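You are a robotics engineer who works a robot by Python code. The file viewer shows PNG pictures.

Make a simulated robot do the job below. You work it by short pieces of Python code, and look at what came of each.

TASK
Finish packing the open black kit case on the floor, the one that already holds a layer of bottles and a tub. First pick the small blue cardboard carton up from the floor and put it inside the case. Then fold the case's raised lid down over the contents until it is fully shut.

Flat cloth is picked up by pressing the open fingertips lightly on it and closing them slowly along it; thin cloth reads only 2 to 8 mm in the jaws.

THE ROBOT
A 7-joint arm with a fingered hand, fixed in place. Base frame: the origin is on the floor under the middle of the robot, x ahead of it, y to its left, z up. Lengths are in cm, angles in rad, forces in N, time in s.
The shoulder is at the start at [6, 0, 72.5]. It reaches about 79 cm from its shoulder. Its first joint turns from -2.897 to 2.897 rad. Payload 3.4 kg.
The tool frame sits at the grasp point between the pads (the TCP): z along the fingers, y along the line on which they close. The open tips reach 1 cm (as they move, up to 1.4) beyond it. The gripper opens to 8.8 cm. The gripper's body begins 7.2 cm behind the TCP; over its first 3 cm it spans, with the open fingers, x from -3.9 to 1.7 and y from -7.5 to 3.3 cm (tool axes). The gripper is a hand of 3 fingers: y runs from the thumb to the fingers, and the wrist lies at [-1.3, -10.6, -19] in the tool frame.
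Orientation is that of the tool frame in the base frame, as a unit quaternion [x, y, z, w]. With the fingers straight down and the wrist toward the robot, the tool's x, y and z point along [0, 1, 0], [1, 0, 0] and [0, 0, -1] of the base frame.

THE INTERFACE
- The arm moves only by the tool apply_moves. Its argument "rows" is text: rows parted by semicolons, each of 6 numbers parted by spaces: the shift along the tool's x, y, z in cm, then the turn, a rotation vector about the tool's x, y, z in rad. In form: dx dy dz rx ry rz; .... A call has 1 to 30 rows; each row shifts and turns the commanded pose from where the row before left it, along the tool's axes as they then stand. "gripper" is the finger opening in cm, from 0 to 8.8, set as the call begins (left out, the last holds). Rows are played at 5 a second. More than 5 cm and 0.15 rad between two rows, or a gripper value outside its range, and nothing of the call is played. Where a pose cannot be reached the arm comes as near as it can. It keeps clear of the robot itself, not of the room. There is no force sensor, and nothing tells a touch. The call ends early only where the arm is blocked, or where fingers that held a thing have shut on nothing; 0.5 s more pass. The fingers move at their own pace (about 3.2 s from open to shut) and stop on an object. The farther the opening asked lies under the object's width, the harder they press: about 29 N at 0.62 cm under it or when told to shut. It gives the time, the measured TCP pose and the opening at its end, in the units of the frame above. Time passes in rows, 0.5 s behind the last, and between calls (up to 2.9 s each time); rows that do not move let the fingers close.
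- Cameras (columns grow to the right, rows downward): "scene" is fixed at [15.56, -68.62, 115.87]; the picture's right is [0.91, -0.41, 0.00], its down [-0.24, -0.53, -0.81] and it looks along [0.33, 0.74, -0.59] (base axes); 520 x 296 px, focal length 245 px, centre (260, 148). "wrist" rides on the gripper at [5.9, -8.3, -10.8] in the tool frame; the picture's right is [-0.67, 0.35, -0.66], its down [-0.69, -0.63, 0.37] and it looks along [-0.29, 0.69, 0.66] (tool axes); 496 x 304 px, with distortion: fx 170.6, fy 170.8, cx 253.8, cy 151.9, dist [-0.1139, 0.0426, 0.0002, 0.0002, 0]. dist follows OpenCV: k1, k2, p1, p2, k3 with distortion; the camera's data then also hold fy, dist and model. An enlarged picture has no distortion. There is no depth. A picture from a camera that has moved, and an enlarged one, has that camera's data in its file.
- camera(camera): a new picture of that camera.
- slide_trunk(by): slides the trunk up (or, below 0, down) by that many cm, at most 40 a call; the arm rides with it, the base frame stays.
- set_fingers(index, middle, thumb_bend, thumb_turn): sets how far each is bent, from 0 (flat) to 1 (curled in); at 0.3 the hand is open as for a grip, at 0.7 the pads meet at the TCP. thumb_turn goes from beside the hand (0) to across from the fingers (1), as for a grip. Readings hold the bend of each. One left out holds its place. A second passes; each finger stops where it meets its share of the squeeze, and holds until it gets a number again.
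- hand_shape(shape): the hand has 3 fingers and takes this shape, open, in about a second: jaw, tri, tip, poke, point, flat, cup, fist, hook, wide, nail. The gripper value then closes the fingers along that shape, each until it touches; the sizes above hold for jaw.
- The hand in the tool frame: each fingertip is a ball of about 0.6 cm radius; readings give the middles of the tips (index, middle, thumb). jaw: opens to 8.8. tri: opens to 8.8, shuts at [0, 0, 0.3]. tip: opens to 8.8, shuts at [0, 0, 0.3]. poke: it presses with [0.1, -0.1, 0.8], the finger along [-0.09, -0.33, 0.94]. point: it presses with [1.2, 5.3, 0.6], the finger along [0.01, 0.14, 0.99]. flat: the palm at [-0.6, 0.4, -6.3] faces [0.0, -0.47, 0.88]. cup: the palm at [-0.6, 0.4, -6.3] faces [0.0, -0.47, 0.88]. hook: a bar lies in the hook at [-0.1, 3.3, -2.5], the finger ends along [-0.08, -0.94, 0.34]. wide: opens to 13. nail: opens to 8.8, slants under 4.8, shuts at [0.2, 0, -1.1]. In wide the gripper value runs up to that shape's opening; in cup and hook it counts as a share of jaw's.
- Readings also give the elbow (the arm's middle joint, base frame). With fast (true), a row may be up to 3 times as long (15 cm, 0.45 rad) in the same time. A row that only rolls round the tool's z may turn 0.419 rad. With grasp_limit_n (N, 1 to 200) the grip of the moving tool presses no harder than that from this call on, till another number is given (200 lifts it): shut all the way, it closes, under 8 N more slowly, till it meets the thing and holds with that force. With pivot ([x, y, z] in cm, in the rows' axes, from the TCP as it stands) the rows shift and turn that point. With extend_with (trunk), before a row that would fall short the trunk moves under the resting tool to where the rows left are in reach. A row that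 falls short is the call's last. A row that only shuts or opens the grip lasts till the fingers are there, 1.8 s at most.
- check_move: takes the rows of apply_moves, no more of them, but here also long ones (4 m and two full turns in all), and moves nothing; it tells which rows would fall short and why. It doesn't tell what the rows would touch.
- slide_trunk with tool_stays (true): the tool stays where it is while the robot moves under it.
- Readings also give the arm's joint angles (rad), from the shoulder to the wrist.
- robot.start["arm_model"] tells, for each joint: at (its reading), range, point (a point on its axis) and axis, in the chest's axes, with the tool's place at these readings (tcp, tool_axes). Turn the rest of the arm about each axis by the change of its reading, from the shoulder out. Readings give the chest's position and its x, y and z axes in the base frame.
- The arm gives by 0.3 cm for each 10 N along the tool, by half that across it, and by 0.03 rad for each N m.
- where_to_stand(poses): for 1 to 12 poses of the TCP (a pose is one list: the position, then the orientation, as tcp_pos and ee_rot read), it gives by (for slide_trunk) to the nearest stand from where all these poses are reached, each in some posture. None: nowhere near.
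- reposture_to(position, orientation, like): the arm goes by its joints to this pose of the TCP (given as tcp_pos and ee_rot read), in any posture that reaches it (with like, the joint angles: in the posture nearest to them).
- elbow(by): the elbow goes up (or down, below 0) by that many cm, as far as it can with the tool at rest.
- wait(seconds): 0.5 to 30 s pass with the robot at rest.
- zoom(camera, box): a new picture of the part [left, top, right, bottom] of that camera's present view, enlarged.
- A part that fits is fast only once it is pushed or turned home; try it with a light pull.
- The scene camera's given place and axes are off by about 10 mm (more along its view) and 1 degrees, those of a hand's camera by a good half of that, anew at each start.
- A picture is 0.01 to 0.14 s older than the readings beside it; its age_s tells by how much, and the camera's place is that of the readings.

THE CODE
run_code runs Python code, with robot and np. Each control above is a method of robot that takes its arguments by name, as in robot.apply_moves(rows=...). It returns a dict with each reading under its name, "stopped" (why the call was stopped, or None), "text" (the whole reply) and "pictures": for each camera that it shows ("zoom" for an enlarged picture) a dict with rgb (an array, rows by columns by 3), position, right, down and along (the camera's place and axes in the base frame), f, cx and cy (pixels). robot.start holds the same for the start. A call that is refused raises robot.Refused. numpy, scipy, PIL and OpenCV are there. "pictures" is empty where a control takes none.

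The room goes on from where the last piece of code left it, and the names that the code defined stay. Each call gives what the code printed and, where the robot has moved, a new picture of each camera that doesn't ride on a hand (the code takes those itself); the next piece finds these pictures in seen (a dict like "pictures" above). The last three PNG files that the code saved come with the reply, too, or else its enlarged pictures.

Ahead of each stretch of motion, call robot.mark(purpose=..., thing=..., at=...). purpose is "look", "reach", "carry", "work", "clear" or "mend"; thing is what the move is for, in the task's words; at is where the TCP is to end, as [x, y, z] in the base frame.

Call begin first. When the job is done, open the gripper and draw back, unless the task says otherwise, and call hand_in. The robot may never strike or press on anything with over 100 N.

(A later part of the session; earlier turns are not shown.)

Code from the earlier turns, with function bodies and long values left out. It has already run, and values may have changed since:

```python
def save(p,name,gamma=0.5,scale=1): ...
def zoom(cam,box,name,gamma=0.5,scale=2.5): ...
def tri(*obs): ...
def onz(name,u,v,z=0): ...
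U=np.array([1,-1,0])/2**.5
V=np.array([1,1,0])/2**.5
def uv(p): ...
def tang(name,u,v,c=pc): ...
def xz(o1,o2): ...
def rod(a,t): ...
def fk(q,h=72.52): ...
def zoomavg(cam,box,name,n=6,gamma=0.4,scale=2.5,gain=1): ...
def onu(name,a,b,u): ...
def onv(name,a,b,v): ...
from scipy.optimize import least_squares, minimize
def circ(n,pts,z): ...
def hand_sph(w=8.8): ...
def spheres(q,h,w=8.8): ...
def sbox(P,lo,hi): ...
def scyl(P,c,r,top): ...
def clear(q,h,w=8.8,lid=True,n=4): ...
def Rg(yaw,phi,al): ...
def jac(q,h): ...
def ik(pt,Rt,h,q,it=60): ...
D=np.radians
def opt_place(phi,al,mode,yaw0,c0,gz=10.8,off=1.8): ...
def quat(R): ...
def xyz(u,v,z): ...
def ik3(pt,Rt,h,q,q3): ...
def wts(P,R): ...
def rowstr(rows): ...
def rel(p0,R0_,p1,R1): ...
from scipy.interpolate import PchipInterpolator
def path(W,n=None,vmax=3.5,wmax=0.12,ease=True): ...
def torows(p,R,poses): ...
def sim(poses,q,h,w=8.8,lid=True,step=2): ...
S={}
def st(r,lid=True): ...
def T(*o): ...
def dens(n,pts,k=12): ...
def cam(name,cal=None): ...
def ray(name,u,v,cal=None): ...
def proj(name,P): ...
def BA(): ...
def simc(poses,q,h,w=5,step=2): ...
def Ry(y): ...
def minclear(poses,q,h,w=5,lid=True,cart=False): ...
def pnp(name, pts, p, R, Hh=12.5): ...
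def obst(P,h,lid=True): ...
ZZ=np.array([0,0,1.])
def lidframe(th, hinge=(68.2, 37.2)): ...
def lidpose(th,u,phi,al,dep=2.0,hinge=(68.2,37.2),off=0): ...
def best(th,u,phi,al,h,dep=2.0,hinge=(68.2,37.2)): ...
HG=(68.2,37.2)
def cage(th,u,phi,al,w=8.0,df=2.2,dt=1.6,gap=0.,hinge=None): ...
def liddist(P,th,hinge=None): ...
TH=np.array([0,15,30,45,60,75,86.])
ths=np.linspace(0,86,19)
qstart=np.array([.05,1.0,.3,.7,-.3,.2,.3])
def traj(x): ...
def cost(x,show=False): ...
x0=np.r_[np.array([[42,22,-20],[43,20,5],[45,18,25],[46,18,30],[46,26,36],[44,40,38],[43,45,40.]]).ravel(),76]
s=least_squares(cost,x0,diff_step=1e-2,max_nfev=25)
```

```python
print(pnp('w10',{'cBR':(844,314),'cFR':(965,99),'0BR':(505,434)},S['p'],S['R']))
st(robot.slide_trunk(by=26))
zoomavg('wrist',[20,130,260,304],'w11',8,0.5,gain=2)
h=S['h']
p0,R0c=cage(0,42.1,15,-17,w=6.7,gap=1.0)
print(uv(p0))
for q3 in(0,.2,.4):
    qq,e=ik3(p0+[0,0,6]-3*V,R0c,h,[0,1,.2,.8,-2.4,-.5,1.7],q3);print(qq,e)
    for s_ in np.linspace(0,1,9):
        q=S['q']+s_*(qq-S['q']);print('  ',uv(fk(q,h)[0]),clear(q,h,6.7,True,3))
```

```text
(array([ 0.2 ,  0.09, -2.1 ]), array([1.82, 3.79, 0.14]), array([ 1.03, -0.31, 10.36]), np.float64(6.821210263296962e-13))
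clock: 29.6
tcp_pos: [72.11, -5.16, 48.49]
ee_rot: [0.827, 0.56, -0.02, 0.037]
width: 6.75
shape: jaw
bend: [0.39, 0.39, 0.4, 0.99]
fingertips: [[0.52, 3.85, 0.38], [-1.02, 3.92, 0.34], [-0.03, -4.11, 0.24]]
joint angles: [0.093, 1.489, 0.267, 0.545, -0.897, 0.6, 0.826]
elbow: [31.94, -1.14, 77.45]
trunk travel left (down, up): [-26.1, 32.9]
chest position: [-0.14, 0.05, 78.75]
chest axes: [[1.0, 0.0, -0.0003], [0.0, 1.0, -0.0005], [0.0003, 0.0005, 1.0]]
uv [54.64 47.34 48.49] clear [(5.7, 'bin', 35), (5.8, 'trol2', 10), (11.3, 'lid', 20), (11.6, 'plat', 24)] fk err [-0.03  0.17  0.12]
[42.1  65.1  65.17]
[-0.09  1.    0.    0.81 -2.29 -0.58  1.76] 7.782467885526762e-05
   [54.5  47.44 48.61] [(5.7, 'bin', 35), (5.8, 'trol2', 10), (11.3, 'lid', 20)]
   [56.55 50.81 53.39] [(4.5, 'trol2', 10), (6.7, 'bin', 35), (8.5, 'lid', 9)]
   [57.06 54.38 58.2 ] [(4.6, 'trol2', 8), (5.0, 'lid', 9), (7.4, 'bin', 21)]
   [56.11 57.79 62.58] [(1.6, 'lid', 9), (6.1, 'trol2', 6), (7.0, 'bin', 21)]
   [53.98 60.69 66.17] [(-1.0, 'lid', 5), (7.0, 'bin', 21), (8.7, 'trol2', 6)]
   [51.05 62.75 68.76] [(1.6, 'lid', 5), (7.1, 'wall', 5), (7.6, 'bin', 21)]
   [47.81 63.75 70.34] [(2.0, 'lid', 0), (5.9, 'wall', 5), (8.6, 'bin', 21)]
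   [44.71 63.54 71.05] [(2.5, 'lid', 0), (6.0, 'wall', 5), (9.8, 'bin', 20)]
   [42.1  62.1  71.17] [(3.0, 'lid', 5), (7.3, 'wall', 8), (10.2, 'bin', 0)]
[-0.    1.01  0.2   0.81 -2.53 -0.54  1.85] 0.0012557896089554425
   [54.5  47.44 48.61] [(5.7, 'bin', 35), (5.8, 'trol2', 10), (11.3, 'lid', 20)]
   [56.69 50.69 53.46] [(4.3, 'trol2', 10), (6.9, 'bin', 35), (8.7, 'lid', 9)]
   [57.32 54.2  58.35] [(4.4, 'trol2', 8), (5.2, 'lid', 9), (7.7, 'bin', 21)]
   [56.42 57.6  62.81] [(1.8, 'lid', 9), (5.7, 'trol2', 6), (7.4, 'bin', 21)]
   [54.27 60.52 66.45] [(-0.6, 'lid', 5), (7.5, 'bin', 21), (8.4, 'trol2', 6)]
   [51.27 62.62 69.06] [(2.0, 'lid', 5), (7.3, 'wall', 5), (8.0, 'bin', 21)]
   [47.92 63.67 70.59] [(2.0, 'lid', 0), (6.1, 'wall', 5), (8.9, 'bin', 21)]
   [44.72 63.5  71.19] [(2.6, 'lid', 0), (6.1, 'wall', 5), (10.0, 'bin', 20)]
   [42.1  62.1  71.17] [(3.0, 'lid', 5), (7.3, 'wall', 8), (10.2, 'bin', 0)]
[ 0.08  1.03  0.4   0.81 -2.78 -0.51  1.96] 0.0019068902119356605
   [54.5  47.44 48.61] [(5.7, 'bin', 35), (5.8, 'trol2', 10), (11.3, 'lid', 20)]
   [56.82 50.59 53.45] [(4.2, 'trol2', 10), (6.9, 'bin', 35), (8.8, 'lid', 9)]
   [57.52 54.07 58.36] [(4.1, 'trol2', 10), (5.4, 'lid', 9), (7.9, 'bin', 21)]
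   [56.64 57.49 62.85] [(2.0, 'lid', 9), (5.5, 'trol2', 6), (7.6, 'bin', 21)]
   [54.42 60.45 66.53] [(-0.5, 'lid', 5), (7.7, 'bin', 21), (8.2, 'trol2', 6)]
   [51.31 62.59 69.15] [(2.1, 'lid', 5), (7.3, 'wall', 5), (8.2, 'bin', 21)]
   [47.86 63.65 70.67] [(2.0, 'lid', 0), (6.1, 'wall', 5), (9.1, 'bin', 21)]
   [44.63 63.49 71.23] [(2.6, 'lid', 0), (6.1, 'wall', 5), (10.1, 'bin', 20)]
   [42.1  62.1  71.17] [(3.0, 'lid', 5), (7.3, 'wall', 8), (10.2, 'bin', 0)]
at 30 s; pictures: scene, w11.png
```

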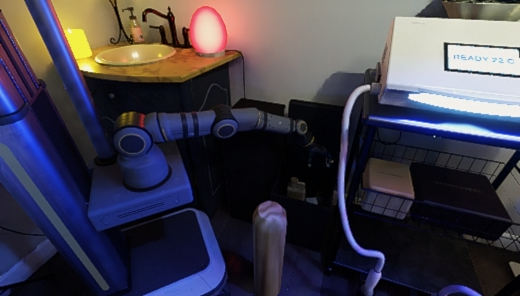

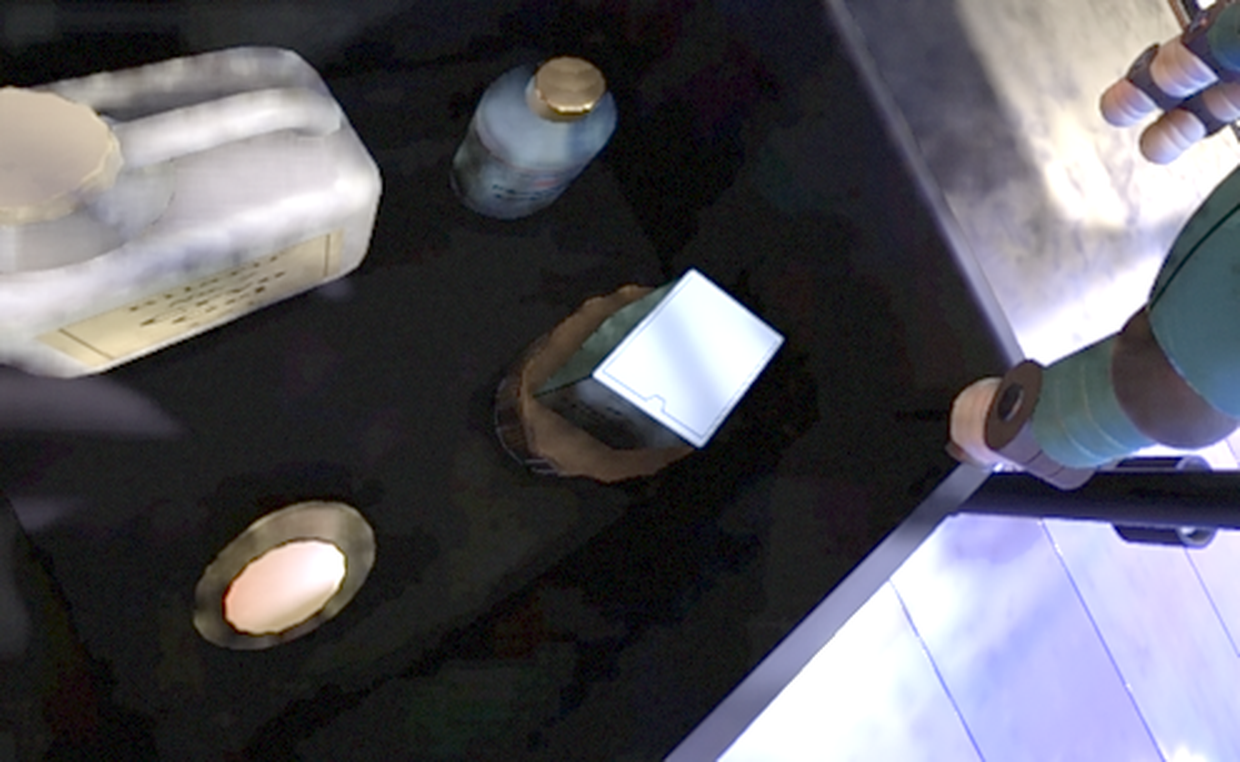

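```python
KN_=np.array([[42.1,15,-17],[43.3,6,-3],[44.3,3,11],[43.8,13,23],[42.5,27,32],[41.7,35,35],[41.3,36,36.]])
fK=PchipInterpolator(TH,KN_)
arc=[cage(t,*fK(t)) for t in np.linspace(0,86,44)]
for seed in([0,1,.2,.8,-2.4,-.5,1.7],[0,1,.2,.8,.7,.5,-1.4]):
  for q3 in(-.2,.2):
    qq,e=ik3(*arc[0],h,seed,q3);print('seed',qq)
    sim(arc,qq,h,8,False,7)
for tgt,Rt in[(xyz(43,56,73.5),R0c),(xyz(43,58,74),R0c)]:
  for q3 in(0,):
    qq,e=ik3(tgt,Rt,h,[0,1,.2,.8,-2.4,-.5,1.7],q3);print(qq,e)
    for s_ in np.linspace(0,1,9):
        q=S['q']+s_*(qq-S['q']);print('  ',uv(fk(q,h)[0]),clear(q,h,6.7,True,3))
```

```text
seed [-0.18  1.17 -0.2   0.73 -1.99 -0.57  1.61]
0 [74.66 15.12 64.97] [-0.18  1.17 -0.2   0.73 -1.99 -0.57  1.61] 0.0 [(5.1, 'bin', 20), (5.3, 'wall', 8), (10.5, 'cab', 28)]
7 [70.55  9.41 63.86] [-0.01  0.99 -0.07  1.08 -1.84 -0.64  1.38] 0.0 [(5.6, 'bin', 20), (12.3, 'wall', 5), (14.7, 'cab', 28)]
14 [67.    4.4  60.39] [ 0.14  0.96 -0.01  1.26 -1.73 -0.72  1.15] 0.0 [(4.5, 'bin', 20), (11.3, 'hose', 37), (15.7, 'plat', 23)]
21 [63.64  1.49 55.17] [ 0.28  0.95  0.11  1.54 -1.32 -0.63  0.55] 0.0 [(5.1, 'bin', 20), (14.1, 'hose', 37), (14.6, 'post', 38)]
28 [60.68  0.11 49.31] [ 0.27  1.05  0.11  1.75 -0.65 -0.83 -0.1 ] 0.0 [(6.0, 'bin', 16), (8.0, 'post', 37), (13.1, 'cF', 0)]
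35 [58.59 -0.71 43.01] [ 0.29  1.35  0.13  1.68 -0.44 -1.19 -0.25] 0.0 [(5.3, 'post', 37), (5.4, 'bin', 15), (6.1, 'cF', 0)]
42 [57.79 -0.71 36.32] [ 0.32  1.75  0.15  1.31 -0.5  -1.38 -0.14] 0.0 [(-0.6, 'cF', 0), (1.9, 'cL', 1), (5.6, 'bin', 13)]
43 [57.78 -0.63 35.35] [ 0.32  1.82  0.15  1.23 -0.51 -1.39 -0.12] 0.0 [(-0.8, 'cF', 0), (1.7, 'cL', 1), (5.6, 'bin', 13)]
seed [-0.03  1.17  0.2   0.73 -2.46 -0.48  1.76]
0 [74.66 15.12 64.97] [-0.03  1.17  0.2   0.73 -2.46 -0.48  1.76] 0.0 [(5.1, 'bin', 20), (5.3, 'wall', 8), (13.0, 'cab', 28)]
7 [70.55  9.41 63.86] [ 0.24  1.03  0.39  1.08 -2.33 -0.48  1.55] 0.0 [(5.6, 'bin', 20), (12.3, 'wall', 5), (15.0, 'hose', 38)]
14 [67.    4.4  60.39] [ 0.47  1.03  0.51  1.26 -2.25 -0.5   1.32] 0.0 [(4.5, 'bin', 20), (11.5, 'hose', 37), (15.1, 'plat', 23)]
21 [63.64  1.49 55.17] [ 0.84  1.23  0.9   1.54 -2.08 -0.15  0.72] 0.01 [(5.1, 'bin', 20), (13.6, 'plat', 23), (14.2, 'hose', 37)]
28 [60.68  0.11 49.31] [ 1.26  2.05  1.34  1.75 -2.73  0.37  0.46] 0.01 [(0.8, 'plat', 27), (6.0, 'bin', 16), (6.6, 'post', 34)]
35 [58.59 -0.71 43.01] [ 1.62  2.05  1.27  1.82 -2.85  0.34  0.4 ] 16.16 [(0.9, 'post', 18), (2.6, 'plat', 25), (12.2, 'hose', 10)]
42 [57.79 -0.71 36.32] [ 1.9   2.05  1.1   1.71 -2.85  0.02  0.01] 29.82 [(-6.2, 'post', 17), (1.9, 'plat', 27), (10.5, 'hose', 6)]
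43 [57.78 -0.63 35.35] [ 1.85  2.05  1.11  1.65 -2.49 -0.07 -0.33] 29.82 [(-6.2, 'post', 17), (2.1, 'plat', 27), (9.8, 'hose', 6)]
seed [-0.18  1.17 -0.2   0.73  1.15  0.57 -1.53]
0 [74.66 15.12 64.97] [-0.18  1.17 -0.2   0.73  1.15  0.57 -1.53] 0.0 [(5.1, 'bin', 20), (5.3, 'wall', 8), (10.5, 'cab', 28)]
7 [70.55  9.41 63.86] [-0.01  0.99 -0.07  1.08  1.3   0.64 -1.76] 0.0 [(5.6, 'bin', 20), (12.3, 'wall', 5), (14.7, 'cab', 28)]
14 [67.    4.4  60.39] [ 0.14  0.96 -0.01  1.26  1.41  0.72 -1.99] 0.0 [(4.5, 'bin', 20), (11.3, 'hose', 38), (15.7, 'plat', 23)]
21 [63.64  1.49 55.17] [ 0.28  0.95  0.11  1.54  1.82  0.63 -2.59] 0.0 [(5.1, 'bin', 20), (14.1, 'hose', 38), (14.6, 'post', 37)]
28 [60.68  0.11 49.31] [-0.05  1.07 -0.24  1.75  2.58  0.96 -2.99] 0.01 [(6.0, 'bin', 16), (8.4, 'post', 38), (13.1, 'cF', 0)]
35 [58.59 -0.71 43.01] [-0.1   1.37 -0.25  1.69  2.85  1.29 -2.99] 2.95 [(4.1, 'bin', 15), (5.4, 'post', 38), (5.8, 'cF', 0)]
42 [57.79 -0.71 36.32] [ 0.07  1.74 -0.09  1.32  2.85  1.45 -2.99] 2.8 [(-1.2, 'cF', 0), (0.3, 'cL', 1), (4.6, 'bin', 13)]
43 [57.78 -0.63 35.35] [ 0.09  1.8  -0.08  1.24  2.85  1.46 -2.99] 2.4 [(-1.2, 'cF', 0), (0.3, 'cL', 1), (4.8, 'bin', 13)]
seed [-0.03  1.17  0.2   0.73  0.68  0.48 -1.39]
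0 [74.66 15.12 64.97] [-0.03  1.17  0.2   0.73  0.68  0.48 -1.39] 0.0 [(5.1, 'bin', 20), (5.3, 'wall', 8), (13.0, 'cab', 28)]
7 [70.55  9.41 63.86] [ 0.24  1.03  0.39  1.08  0.81  0.48 -1.59] 0.0 [(5.6, 'bin', 20), (12.3, 'wall', 5), (15.0, 'hose', 37)]
14 [67.    4.4  60.39] [ 0.47  1.03  0.51  1.26  0.89  0.5  -1.82] 0.0 [(4.5, 'bin', 20), (11.5, 'hose', 38), (15.1, 'plat', 23)]
21 [63.64  1.49 55.17] [ 0.84  1.23  0.9   1.54  1.06  0.15 -2.42] 0.01 [(5.1, 'bin', 20), (13.7, 'plat', 23), (14.2, 'hose', 38)]
28 [60.68  0.11 49.31] [ 1.26  2.05  1.34  1.75  0.42 -0.37 -2.68] 0.01 [(0.8, 'plat', 27), (6.0, 'bin', 16), (6.6, 'post', 34)]
35 [58.59 -0.71 43.01] [ 1.26  2.05  1.03  1.68 -0.88 -0.5  -1.31] 0.01 [(0.6, 'plat', 29), (4.0, 'post', 34), (5.4, 'bin', 15)]
42 [57.79 -0.71 36.32] [ 0.96  2.05  0.75  1.31 -1.22 -0.95 -0.54] 0.01 [(-2.2, 'plat', 27), (-0.6, 'cF', 0), (1.9, 'cL', 1)]
43 [57.78 -0.63 35.35] [ 0.87  2.05  0.69  1.23 -1.19 -1.03 -0.45] 0.01 [(-2.3, 'plat', 27), (-0.8, 'cF', 0), (1.7, 'cL', 1)]
[ 0.    0.76  0.    1.15 -2.12 -0.59  1.53] 0.006151838768080934
   [54.5  47.44 48.61] [(5.7, 'bin', 35), (5.8, 'trol2', 10), (11.3, 'lid', 20)]
   [56.43 50.33 53.59] [(4.5, 'trol2', 10), (7.2, 'bin', 38), (8.9, 'lid', 9)]
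   [57.02 53.21 58.53] [(4.6, 'trol2', 10), (6.0, 'lid', 9), (7.5, 'bin', 21)]
   [56.32 55.8  63.04] [(3.4, 'lid', 9), (5.8, 'trol2', 6), (7.7, 'bin', 21)]
   [54.56 57.81 66.85] [(1.4, 'lid', 5), (8.1, 'trol2', 6), (8.3, 'bin', 21)]
   [52.02 58.99 69.76] [(2.5, 'lid', 5), (9.3, 'bin', 21), (10.8, 'trol', 10)]
   [49.05 59.15 71.76] [(4.3, 'lid', 5), (10.5, 'wall', 5), (10.7, 'bin', 21)]
   [45.96 58.17 72.94] [(5.3, 'lid', 5), (11.4, 'wall', 5), (12.1, 'bin', 20)]
   [43.  56.  73.5] [(6.2, 'lid', 5), (12.3, 'bin', 0), (13.4, 'wall', 8)]
[-0.02  0.83  0.    1.02 -2.21 -0.6   1.64] 5.6754007114859326e-05
   [54.5  47.44 48.61] [(5.7, 'bin', 35), (5.8, 'trol2', 10), (11.3, 'lid', 20)]
   [56.6  50.56 53.76] [(4.4, 'trol2', 10), (7.2, 'bin', 38), (8.8, 'lid', 9)]
   [57.23 53.74 58.91] [(4.5, 'trol2', 10), (5.5, 'lid', 9), (7.7, 'bin', 21)]
   [56.46 56.66 63.61] [(2.6, 'lid', 9), (5.7, 'trol2', 6), (7.8, 'bin', 21)]
   [54.55 58.99 67.54] [(0.7, 'lid', 5), (8.1, 'trol2', 6), (8.5, 'bin', 21)]
   [51.86 60.47 70.5 ] [(3.3, 'lid', 5), (9.4, 'wall', 5), (9.6, 'bin', 21)]
   [48.79 60.87 72.45] [(5.1, 'lid', 5), (8.8, 'wall', 5), (11.0, 'bin', 21)]
   [45.74 60.06 73.54] [(5.8, 'lid', 5), (9.5, 'wall', 5), (12.5, 'bin', 20)]
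   [43. 58. 74.] [(6.0, 'lid', 5), (11.4, 'wall', 8), (12.6, 'bin', 0)]
at 30 s; pictures: none, as the robot has not moved
```

```python
for tgt in[xyz(44,51.5,73),xyz(43,53,74.5),xyz(44,50,72.5)]:
  for Rt in(R0c,cage(0,42,15,-8)[1]):
    qq,e=ik3(tgt,Rt,h,[0,1,.2,.8,-2.,-.5,1.7],-.2)
    m=[clear(S['q']+s_*(qq-S['q']),h,6.7,True,1)[0] for s_ in np.linspace(0,1,25)]
    po=path([(tgt,Rt),(p0+[0,0,6.3]-3.5*V,R0c),(p0+[0,0,4.5],R0c),(p0,R0c)],vmax=2)
    print(uv(tgt),qq,e,min(m),minclear(po,qq,h,6.7))
```

```text
[44.  51.5 73. ] [-0.05  0.68 -0.2   1.32 -1.87 -0.69  1.3 ] 0.0017973072670262962 (2.5, 'lid', 5) (0.6, 'lid', 9, 11)
[44.  51.5 73. ] [-0.09  0.7  -0.2   1.21 -2.22 -0.68  1.66] 5.594241501708732e-05 (1.5, 'lid', 5) (0.6, 'lid', 9, 11)
[43.  53.  74.5] [-0.08  0.67 -0.2   1.29 -1.92 -0.67  1.39] 0.0008434444637706708 (1.8, 'lid', 5) (0.6, 'lid', 9, 10)
[43.  53.  74.5] [-0.12  0.7  -0.2   1.16 -2.29 -0.7   1.75] 4.190761927702038e-05 (1.0, 'lid', 5) (0.6, 'lid', 9, 10)
[44.  50.  72.5] [-0.03  0.64 -0.2   1.39 -1.83 -0.69  1.24] 0.00910424872861367 (3.3, 'lid', 5) (0.6, 'lid', 9, 12)
[44.  50.  72.5] [-0.07  0.66 -0.2   1.29 -2.18 -0.67  1.59] 0.0008767088430156807 (2.1, 'lid', 5) (0.6, 'lid', 9, 12)
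at 30 s; pictures: none, as the robot has not moved
```

```python
tgt=p0+[0,0,7]-1.0*V
qq,e=ik3(tgt,R0c,h,[0,1,.2,.8,-2.,-.5,1.7],-.25);print(uv(tgt),qq,e)
for A in[xyz(51,49.5,61),xyz(50.5,50,63),xyz(50,51,65)]:
    RA=fk(S['q']+.25*(qq-S['q']),h)[1]
    po=path([(S['p'],S['R']),(A,RA)]);q=S['q']
    for p,R in po:q,e=ik(p,R,h,q)
    print(uv(A),q,minclear(po,S['q'],h,6.7))
    for s_ in np.linspace(0,1,7):
        q_=q+s_*(qq-q);print('  ',uv(fk(q_,h)[0]),clear(q_,h,6.7,True,2))
```

```text
[42.1  64.1  72.17] [-0.18  1.14 -0.25  0.55 -2.18 -0.7   1.89] 0.0023815032537603245
[51.  49.5 61. ] [-0.71  1.29 -1.1   1.41 -0.76 -0.32  1.72] (0.9, 'cab', 28, 5)
   [51.  49.5 61. ] [(0.9, 'cab', 28), (2.4, 'bin', 21)]
   [47.85 53.89 58.49] [(0.4, 'bin', 21), (2.4, 'cab', 28)]
   [44.74 57.73 57.98] [(-0.2, 'bin', 20), (0.9, 'lid', 9)]
   [42.24 60.83 59.38] [(-2.3, 'lid', 9), (1.3, 'bin', 20)]
   [40.82 63.03 62.43] [(-1.6, 'lid', 10), (4.1, 'bin', 20)]
   [40.74 64.18 66.79] [(-0.0, 'lid', 6), (5.2, 'wall', 7)]
   [42.1  64.1  72.17] [(3.0, 'lid', 0), (5.3, 'wall', 8)]
[50.5 50.  63. ] [-0.72  1.21 -1.07  1.42 -0.86 -0.28  1.74] (1.0, 'cab', 28, 6)
   [50.5 50.  63. ] [(1.0, 'cab', 28), (3.9, 'bin', 21)]
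   [47.59 54.52 60.82] [(2.1, 'bin', 20), (2.5, 'cab', 28)]
   [44.69 58.32 60.29] [(0.3, 'lid', 9), (1.7, 'bin', 20)]
   [42.34 61.27 61.38] [(-2.8, 'lid', 9), (3.0, 'bin', 20)]
   [40.97 63.3  63.89] [(-1.1, 'lid', 6), (5.3, 'bin', 20)]
   [40.85 64.28 67.58] [(0.1, 'lid', 6), (5.1, 'wall', 7)]
   [42.1  64.1  72.17] [(3.0, 'lid', 0), (5.3, 'wall', 8)]
[50. 51. 65.] [-0.7   1.12 -1.    1.4  -1.02 -0.21  1.81] (1.7, 'cab', 28, 7)
   [50. 51. 65.] [(1.7, 'cab', 28), (5.6, 'bin', 21)]
   [47.39 55.53 63.44] [(3.0, 'cab', 28), (3.5, 'lid', 9)]
   [44.79 59.18 63.06] [(-0.5, 'lid', 9), (4.0, 'bin', 20)]
   [42.65 61.9  63.88] [(-2.7, 'lid', 6), (5.0, 'bin', 20)]
   [41.34 63.66 65.8 ] [(-0.7, 'lid', 6), (5.7, 'wall', 7)]
   [41.11 64.41 68.63] [(0.9, 'lid', 5), (5.0, 'wall', 7)]
   [42.1  64.1  72.17] [(3.0, 'lid', 0), (5.3, 'wall', 8)]
at 30 s; pictures: none, as the robot has not moved
```

```python
res=[]
for tg in[xyz(42.1,62,72.5),xyz(42.1,60,72.5),xyz(43,57,72.5),xyz(44,54,72)]:
  qq,e=ik3(tg,R0c,h,[0,1,.2,.8,-2.,-.5,1.7],-.25)
  for A in[xyz(52,47.5,56),xyz(51,47.5,59),xyz(51,48.5,61),xyz(50.5,49,63)]:
    po=path([(S['p'],S['R']),(A,S['R'])]);q=S['q']
    for p,R in po:q,e=ik(p,R,h,q)
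    Q=[q+s_*(qq-q) for s_ in np.linspace(0,1,25)];P=np.array([fk(q_,h)[0] for q_ in Q])
    L=np.linalg.norm(A-S['p'])+np.linalg.norm(np.diff(P,axis=0),axis=1).sum()+np.linalg.norm(tg-p0-[0,0,6])
    print(uv(tg),uv(A),q,round(L,1),minclear(po,S['q'],h,6.7),min(clear(q_,h,6.7,True,1)[0] for q_ in Q))
```

```text
[42.1 62.  72.5] [52.  47.5 56. ] [ 0.09  1.15  0.22  0.94 -0.92  0.59  0.96] 43.1 (5.8, 'bin', 21, 3) (1.8, 'lid', 5)
[42.1 62.  72.5] [51.  47.5 59. ] [ 0.09  1.05  0.24  1.02 -0.91  0.62  0.96] 44.9 (5.8, 'bin', 21, 3) (3.3, 'lid', 5)
[42.1 62.  72.5] [51.  48.5 61. ] [ 0.09  1.05  0.27  0.95 -0.89  0.68  0.91] 46.7 (6.0, 'trol2', 10, 0) (4.2, 'lid', 0)
[42.1 62.  72.5] [50.5 49.  63. ] [ 0.08  1.02  0.29  0.94 -0.87  0.72  0.89] 48.5 (6.0, 'trol2', 10, 0) (4.4, 'lid', 0)
[42.1 60.  72.5] [52.  47.5 56. ] [ 0.09  1.15  0.22  0.94 -0.92  0.59  0.96] 43.1 (5.8, 'bin', 21, 3) (2.0, 'lid', 5)
[42.1 60.  72.5] [51.  47.5 59. ] [ 0.09  1.05  0.24  1.02 -0.91  0.62  0.96] 44.6 (5.8, 'bin', 21, 3) (3.4, 'lid', 5)
[42.1 60.  72.5] [51.  48.5 61. ] [ 0.09  1.05  0.27  0.95 -0.89  0.68  0.91] 46.3 (6.0, 'trol2', 10, 0) (4.3, 'lid', 5)
[42.1 60.  72.5] [50.5 49.  63. ] [ 0.08  1.02  0.29  0.94 -0.87  0.72  0.89] 47.9 (6.0, 'trol2', 10, 0) (4.4, 'lid', 5)
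[43.  57.  72.5] [52.  47.5 56. ] [ 0.09  1.15  0.22  0.94 -0.92  0.59  0.96] 44.0 (5.8, 'bin', 21, 3) (2.7, 'lid', 5)
[43.  57.  72.5] [51.  47.5 59. ] [ 0.09  1.05  0.24  1.02 -0.91  0.62  0.96] 45.2 (5.8, 'bin', 21, 3) (4.0, 'lid', 5)
[43.  57.  72.5] [51.  48.5 61. ] [ 0.09  1.05  0.27  0.95 -0.89  0.68  0.91] 46.9 (6.0, 'trol2', 10, 0) (4.7, 'lid', 5)
[43.  57.  72.5] [50.5 49.  63. ] [ 0.08  1.02  0.29  0.94 -0.87  0.72  0.89] 48.4 (6.0, 'trol2', 10, 0) (4.9, 'lid', 5)
[44. 54. 72.] [52.  47.5 56. ] [ 0.09  1.15  0.22  0.94 -0.92  0.59  0.96] 45.0 (5.8, 'bin', 21, 3) (3.7, 'lid', 5)
[44. 54. 72.] [51.  47.5 59. ] [ 0.09  1.05  0.24  1.02 -0.91  0.62  0.96] 46.1 (5.8, 'bin', 21, 3) (4.7, 'lid', 5)
[44. 54. 72.] [51.  48.5 61. ] [ 0.09  1.05  0.27  0.95 -0.89  0.68  0.91] 47.7 (6.0, 'trol2', 10, 0) (5.2, 'lid', 5)
[44. 54. 72.] [50.5 49.  63. ] [ 0.08  1.02  0.29  0.94 -0.87  0.72  0.89] 49.2 (6.0, 'trol2', 10, 0) (5.9, 'lid', 5)
at 30 s; pictures: none, as the robot has not moved
```

```python
robot.mark(purpose='reach',thing="the case's raised lid",at=[float(x) for x in p0])
tg=xyz(42.1,62,72.5);qq,e=ik3(tg,R0c,h,[0,1,.2,.8,-2.,-.5,1.7],-.25);print(qq)
po=path([(S['p'],S['R']),(xyz(51,47.8,59.5),S['R'])])
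st(robot.apply_moves(rows=rowstr(torows(S['p'],S['R'],po))))
m=min(clear(S['q']+s_*(qq-S['q']),S['h'],6.7,True,1)[0] for s_ in np.linspace(0,1,25));print(m)
if m[0]>2.8:
    st(robot.reposture_to(position=[float(x) for x in tg],orientation=quat(R0c),like=[float(x) for x in qq]))
    w=robot.camera(camera='wrist')['pictures']['wrist'];save(w,'w.png',0.5,3)
    zoomavg('wrist',[0,40,400,304],'w12',4,0.5)
    zoomavg('scene',[240,50,370,140],'s12',3,0.5)
```

```text
[-0.19  0.99 -0.25  0.8  -2.07 -0.66  1.73]
clock: 31.3
tcp_pos: [69.89, -2.12, 59.63]
ee_rot: [0.827, 0.56, -0.02, 0.037]
width: 6.75
shape: jaw
bend: [0.39, 0.39, 0.4, 0.99]
fingertips: [[0.52, 3.85, 0.38], [-1.02, 3.92, 0.34], [-0.03, -4.11, 0.24]]
joint angles: [0.08, 1.047, 0.23, 0.995, -0.88, 0.634, 0.934]
elbow: [30.37, -0.84, 88.88]
joints allow a turn about the tool's z of: [0.524, -1.047]
trunk travel left (down, up): [-26.1, 32.9]
chest position: [-0.14, 0.05, 78.74]
chest axes: [[1.0, 0.0, -0.0002], [0.0, 1.0, -0.0005], [0.0002, 0.0005, 1.0]]
uv [50.92 47.92 59.63] clear [(7.2, 'bin', 21), (9.3, 'trol2', 10), (11.0, 'lid', 20), (15.1, 'plat', 23)] fk err [ 0.02 -0.12  0.16]
(3.8, 'lid', 5)
clock: 33.3
tcp_pos: [73.53, 14.05, 72.36]
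ee_rot: [0.359, 0.911, 0.094, 0.179]
width: 6.75
shape: jaw
bend: [0.39, 0.39, 0.4, 0.99]
fingertips: [[0.52, 3.85, 0.38], [-0.84, 3.99, 0.27], [-0.03, -4.11, 0.24]]
joint angles: [-0.216, 0.997, -0.309, 0.812, -2.002, -0.672, 1.705]
elbow: [29.33, 4.08, 90.36]
trunk travel left (down, up): [-26.1, 32.9]
chest position: [0.03, 0.02, 78.9]
chest axes: [[1.0, 0.0, -0.0002], [0.0, 1.0, -0.0007], [0.0002, 0.0007, 1.0]]
uv [42.06 61.93 72.36] clear [(4.4, 'lid', 5), (7.5, 'wall', 8), (10.7, 'cab', 28), (11.0, 'bin', 0)] fk err [ 0.04 -0.05  0.17]
at 33 s; pictures: scene, w.png, w12.png, s12.png
```

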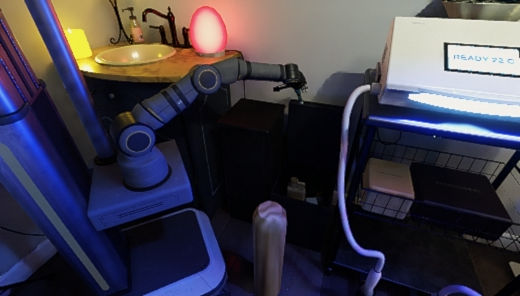

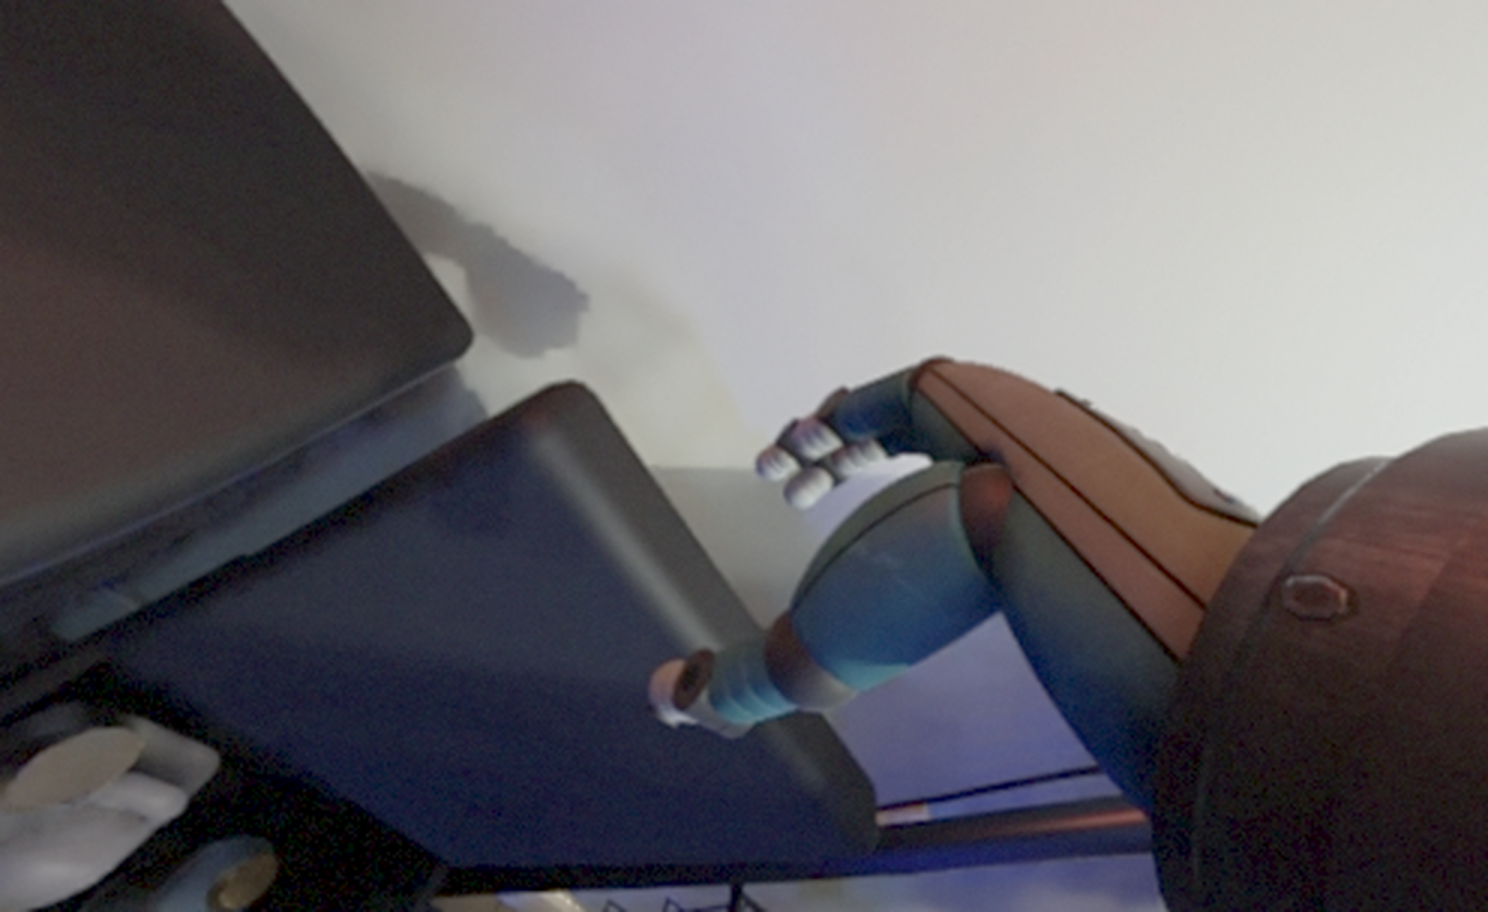

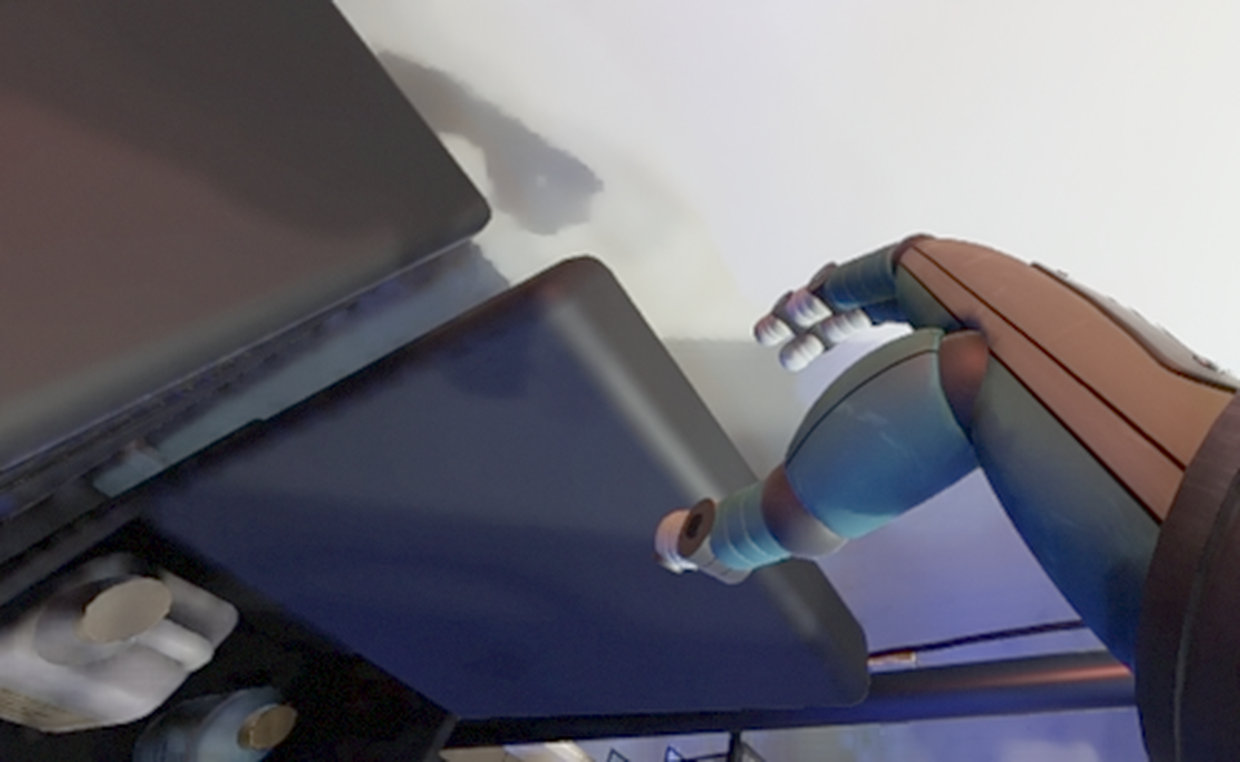

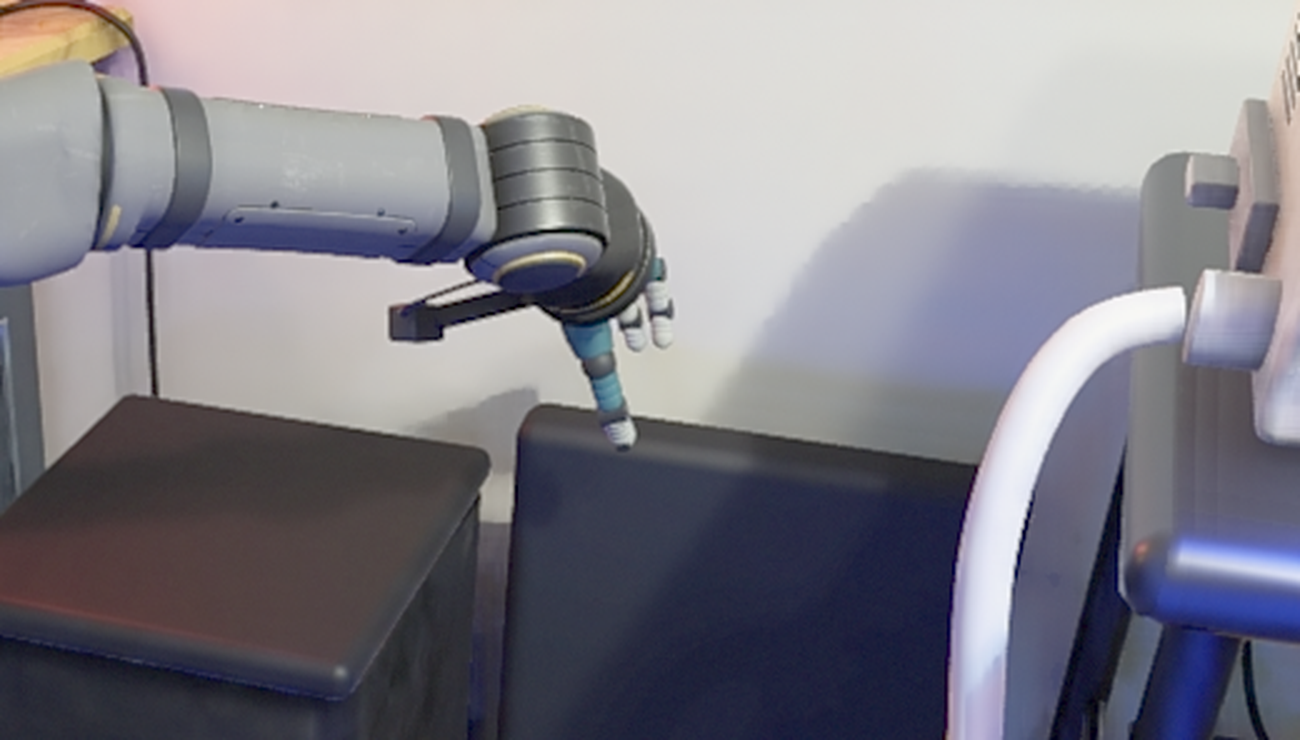

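```python
for n,a,b in[('w12',612,275),('w12',757,478),('w12',860,625),('w_lid',340,131),('w_lid',930,323),('w2_lid',445,67),('w2_lid',865,372),('s12',560,405),('s12',970,462)]:
    print(n,uv(onz(n,a,b,68.5)),uv(onz(n,a,b,68.0)))
print('front edge',uv(onz('w12',560,312,68.1)),uv(onz('w12',700,490,68.1)))
print('step',onu('w12',262,420,35.5),onu('w12',108,498,35.5),onu('w12',560,262,35.5))
zoomavg('wrist',[0,150,130,260],'w12h',10,0.5,gain=3)
zoomavg('scene',[262,140,312,185],'s12h',10,0.5,gain=3)
```

```text
w12 [36.85 66.66 68.5 ] [36.98 67.41 68.  ]
w12 [48.97 66.85 68.5 ] [49.69 67.62 68.  ]
w12 [62.52 66.9  68.5 ] [63.9  67.67 68.  ]
w_lid [36.88 66.91 68.5 ] [37.09 67.41 68.  ]
w_lid [62.09 67.04 68.5 ] [62.68 67.55 68.  ]
w2_lid [36.78 66.84 68.5 ] [37.28 68.02 68.  ]
w2_lid [62.54 67.27 68.5 ] [63.93 68.46 68.  ]
s12 [37.11 66.22 68.5 ] [36.88 67.31 68.  ]
s12 [59.52 66.79 68.5 ] [59.53 67.89 68.  ]
front edge [36.62 63.5  68.1 ] [45.66 63.53 68.1 ]
step [35.5  67.8  41.96] [35.5  72.96  2.01] [35.5  66.61 66.92]
at 33 s; pictures: w12h.png, s12h.png
```

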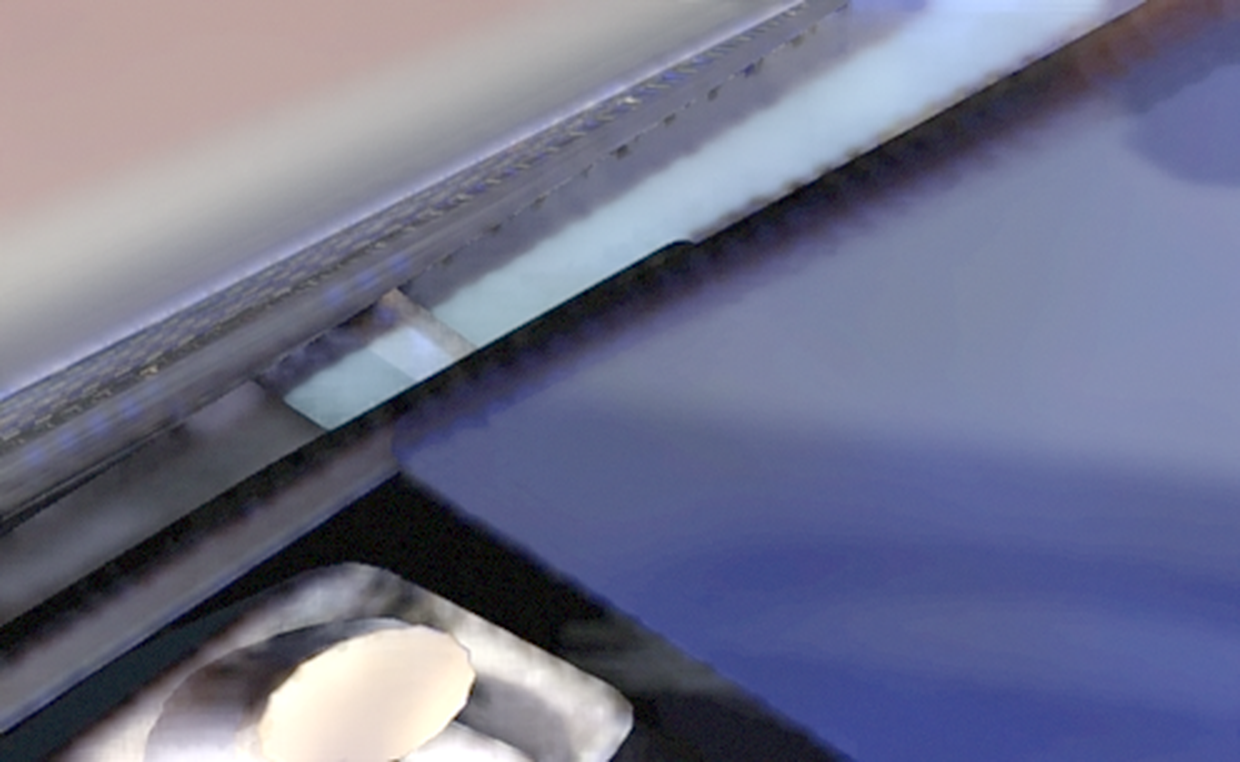

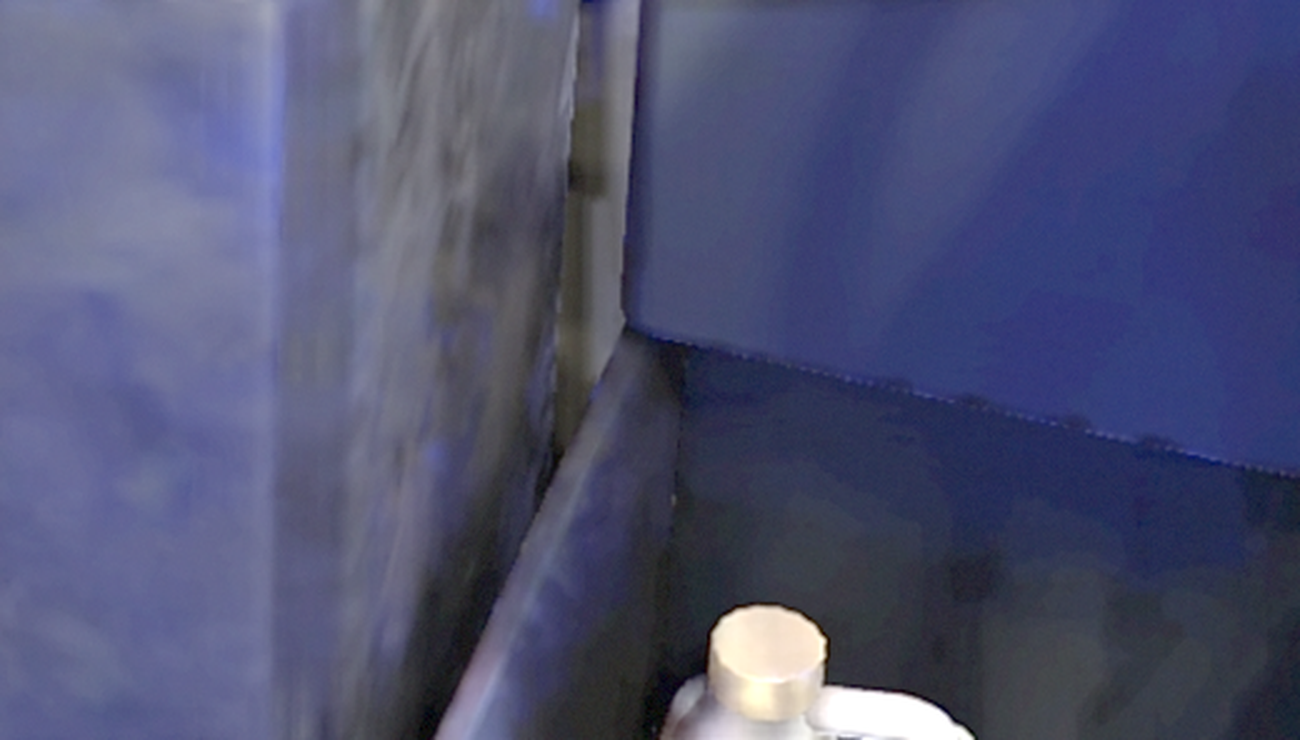

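```python
po=path([(S['p'],S['R']),(p0+[0,0,4.8],R0c),(p0,R0c)],vmax=1.8);rows=torows(S['p'],S['R'],po)
m=minclear(po,S['q'],S['h'],6.7);t=robot.check_move(rows=rowstr(rows))['text'];print(m,t)
if t.startswith('every') and m[0]>.3:
    st(robot.apply_moves(rows=rowstr(rows)))
    zoomavg('wrist',[0,0,496,304],'w13',4,0.5)
    zoomavg('scene',[250,70,370,190],'s13',4,0.5,gain=1.5)
    arc=[cage(t,*fK(t)) for t in np.linspace(3,84,28)]
    sim(arc,S['q'],S['h'],8,False,3)
    print(robot.check_move(rows=rowstr(torows(S['p'],S['R'],arc)))['text'])
```

```text
(0.6, 'lid', 9, 6) every row is in reach
fingertips at the last pose, as now bent (base frame): [[78.1, 19.5, 66.0], [79.1, 18.6, 66.5], [73.4, 13.3, 63.9]]
clock: 35.2
tcp_pos: [75.84, 16.26, 65.34]
ee_rot: [0.356, 0.913, 0.094, 0.177]
width: 6.75
shape: jaw
bend: [0.39, 0.39, 0.4, 0.99]
fingertips: [[0.52, 3.85, 0.38], [-0.84, 3.99, 0.27], [-0.03, -4.11, 0.24]]
joint angles: [-0.201, 1.311, -0.337, 0.466, -1.998, -0.654, 1.796]
elbow: [31.88, 4.02, 82.46]
joints allow a turn about the tool's z of: [0.698, 0.0]
trunk travel left (down, up): [-26.1, 32.9]
chest position: [0.03, 0.03, 78.9]
chest axes: [[1.0, 0.0, -0.0003], [0.0, 1.0, -0.0007], [0.0003, 0.0007, 1.0]]
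uv [42.13 65.12 65.34] clear [(0.7, 'lid', 9), (4.3, 'wall', 8), (5.6, 'bin', 20), (10.3, 'cab', 28)] fk err [-0.05 -0.    0.1 ]
0 [73.77 13.87 64.91] [-0.17  1.12 -0.22  0.83 -1.89 -0.6   1.54] 0.0 [(5.4, 'bin', 20), (6.9, 'wall', 8), (10.9, 'cab', 28)]
3 [71.12 10.2  64.16] [-0.07  1.01 -0.15  1.04 -1.8  -0.65  1.4 ] 0.0 [(5.7, 'bin', 20), (11.4, 'wall', 5), (13.5, 'cab', 28)]
6 [68.69  6.73 62.43] [ 0.03  0.97 -0.11  1.18 -1.73 -0.71  1.26] 0.0 [(4.9, 'bin', 20), (12.8, 'hose', 37), (15.5, 'wall', 5)]
9 [66.51  3.86 59.72] [ 0.12  0.97 -0.07  1.29 -1.65 -0.75  1.1 ] 0.0 [(4.5, 'bin', 20), (11.1, 'hose', 37), (15.6, 'plat', 23)]
12 [64.31  1.98 56.36] [ 0.2   0.95  0.01  1.48 -1.42 -0.69  0.74] 0.0 [(4.9, 'bin', 20), (13.0, 'hose', 37), (15.7, 'plat', 23)]
15 [62.36  0.7  52.7 ] [ 0.24  0.98  0.05  1.65 -1.   -0.7   0.26] 0.0 [(5.7, 'bin', 20), (11.9, 'post', 38), (15.6, 'plat', 23)]
18 [60.49  0.05 48.88] [ 0.21  1.07  0.05  1.75 -0.6  -0.88 -0.08] 0.0 [(5.9, 'bin', 16), (7.6, 'post', 37), (12.6, 'cF', 0)]
21 [59.06 -0.53 44.86] [ 0.23  1.25  0.07  1.73 -0.44 -1.11 -0.2 ] 0.0 [(5.1, 'post', 37), (5.5, 'bin', 15), (8.2, 'cF', 0)]
24 [58.15 -0.83 40.65] [ 0.26  1.48  0.09  1.58 -0.41 -1.3  -0.2 ] 0.0 [(3.5, 'cF', 0), (4.8, 'cL', 0), (5.5, 'bin', 15)]
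27 [57.79 -0.71 36.32] [ 0.28  1.75  0.11  1.3  -0.46 -1.4  -0.11] 0.0 [(-0.6, 'cF', 0), (1.9, 'cL', 1), (5.6, 'bin', 13)]
every row is in reach
fingertips at the last pose, as now bent (base frame): [[60.5, 0.4, 39.0], [60.7, -1.0, 39.2], [55.4, -1.2, 33.0]]
at 35 s; pictures: scene, w13.png, s13.png
```

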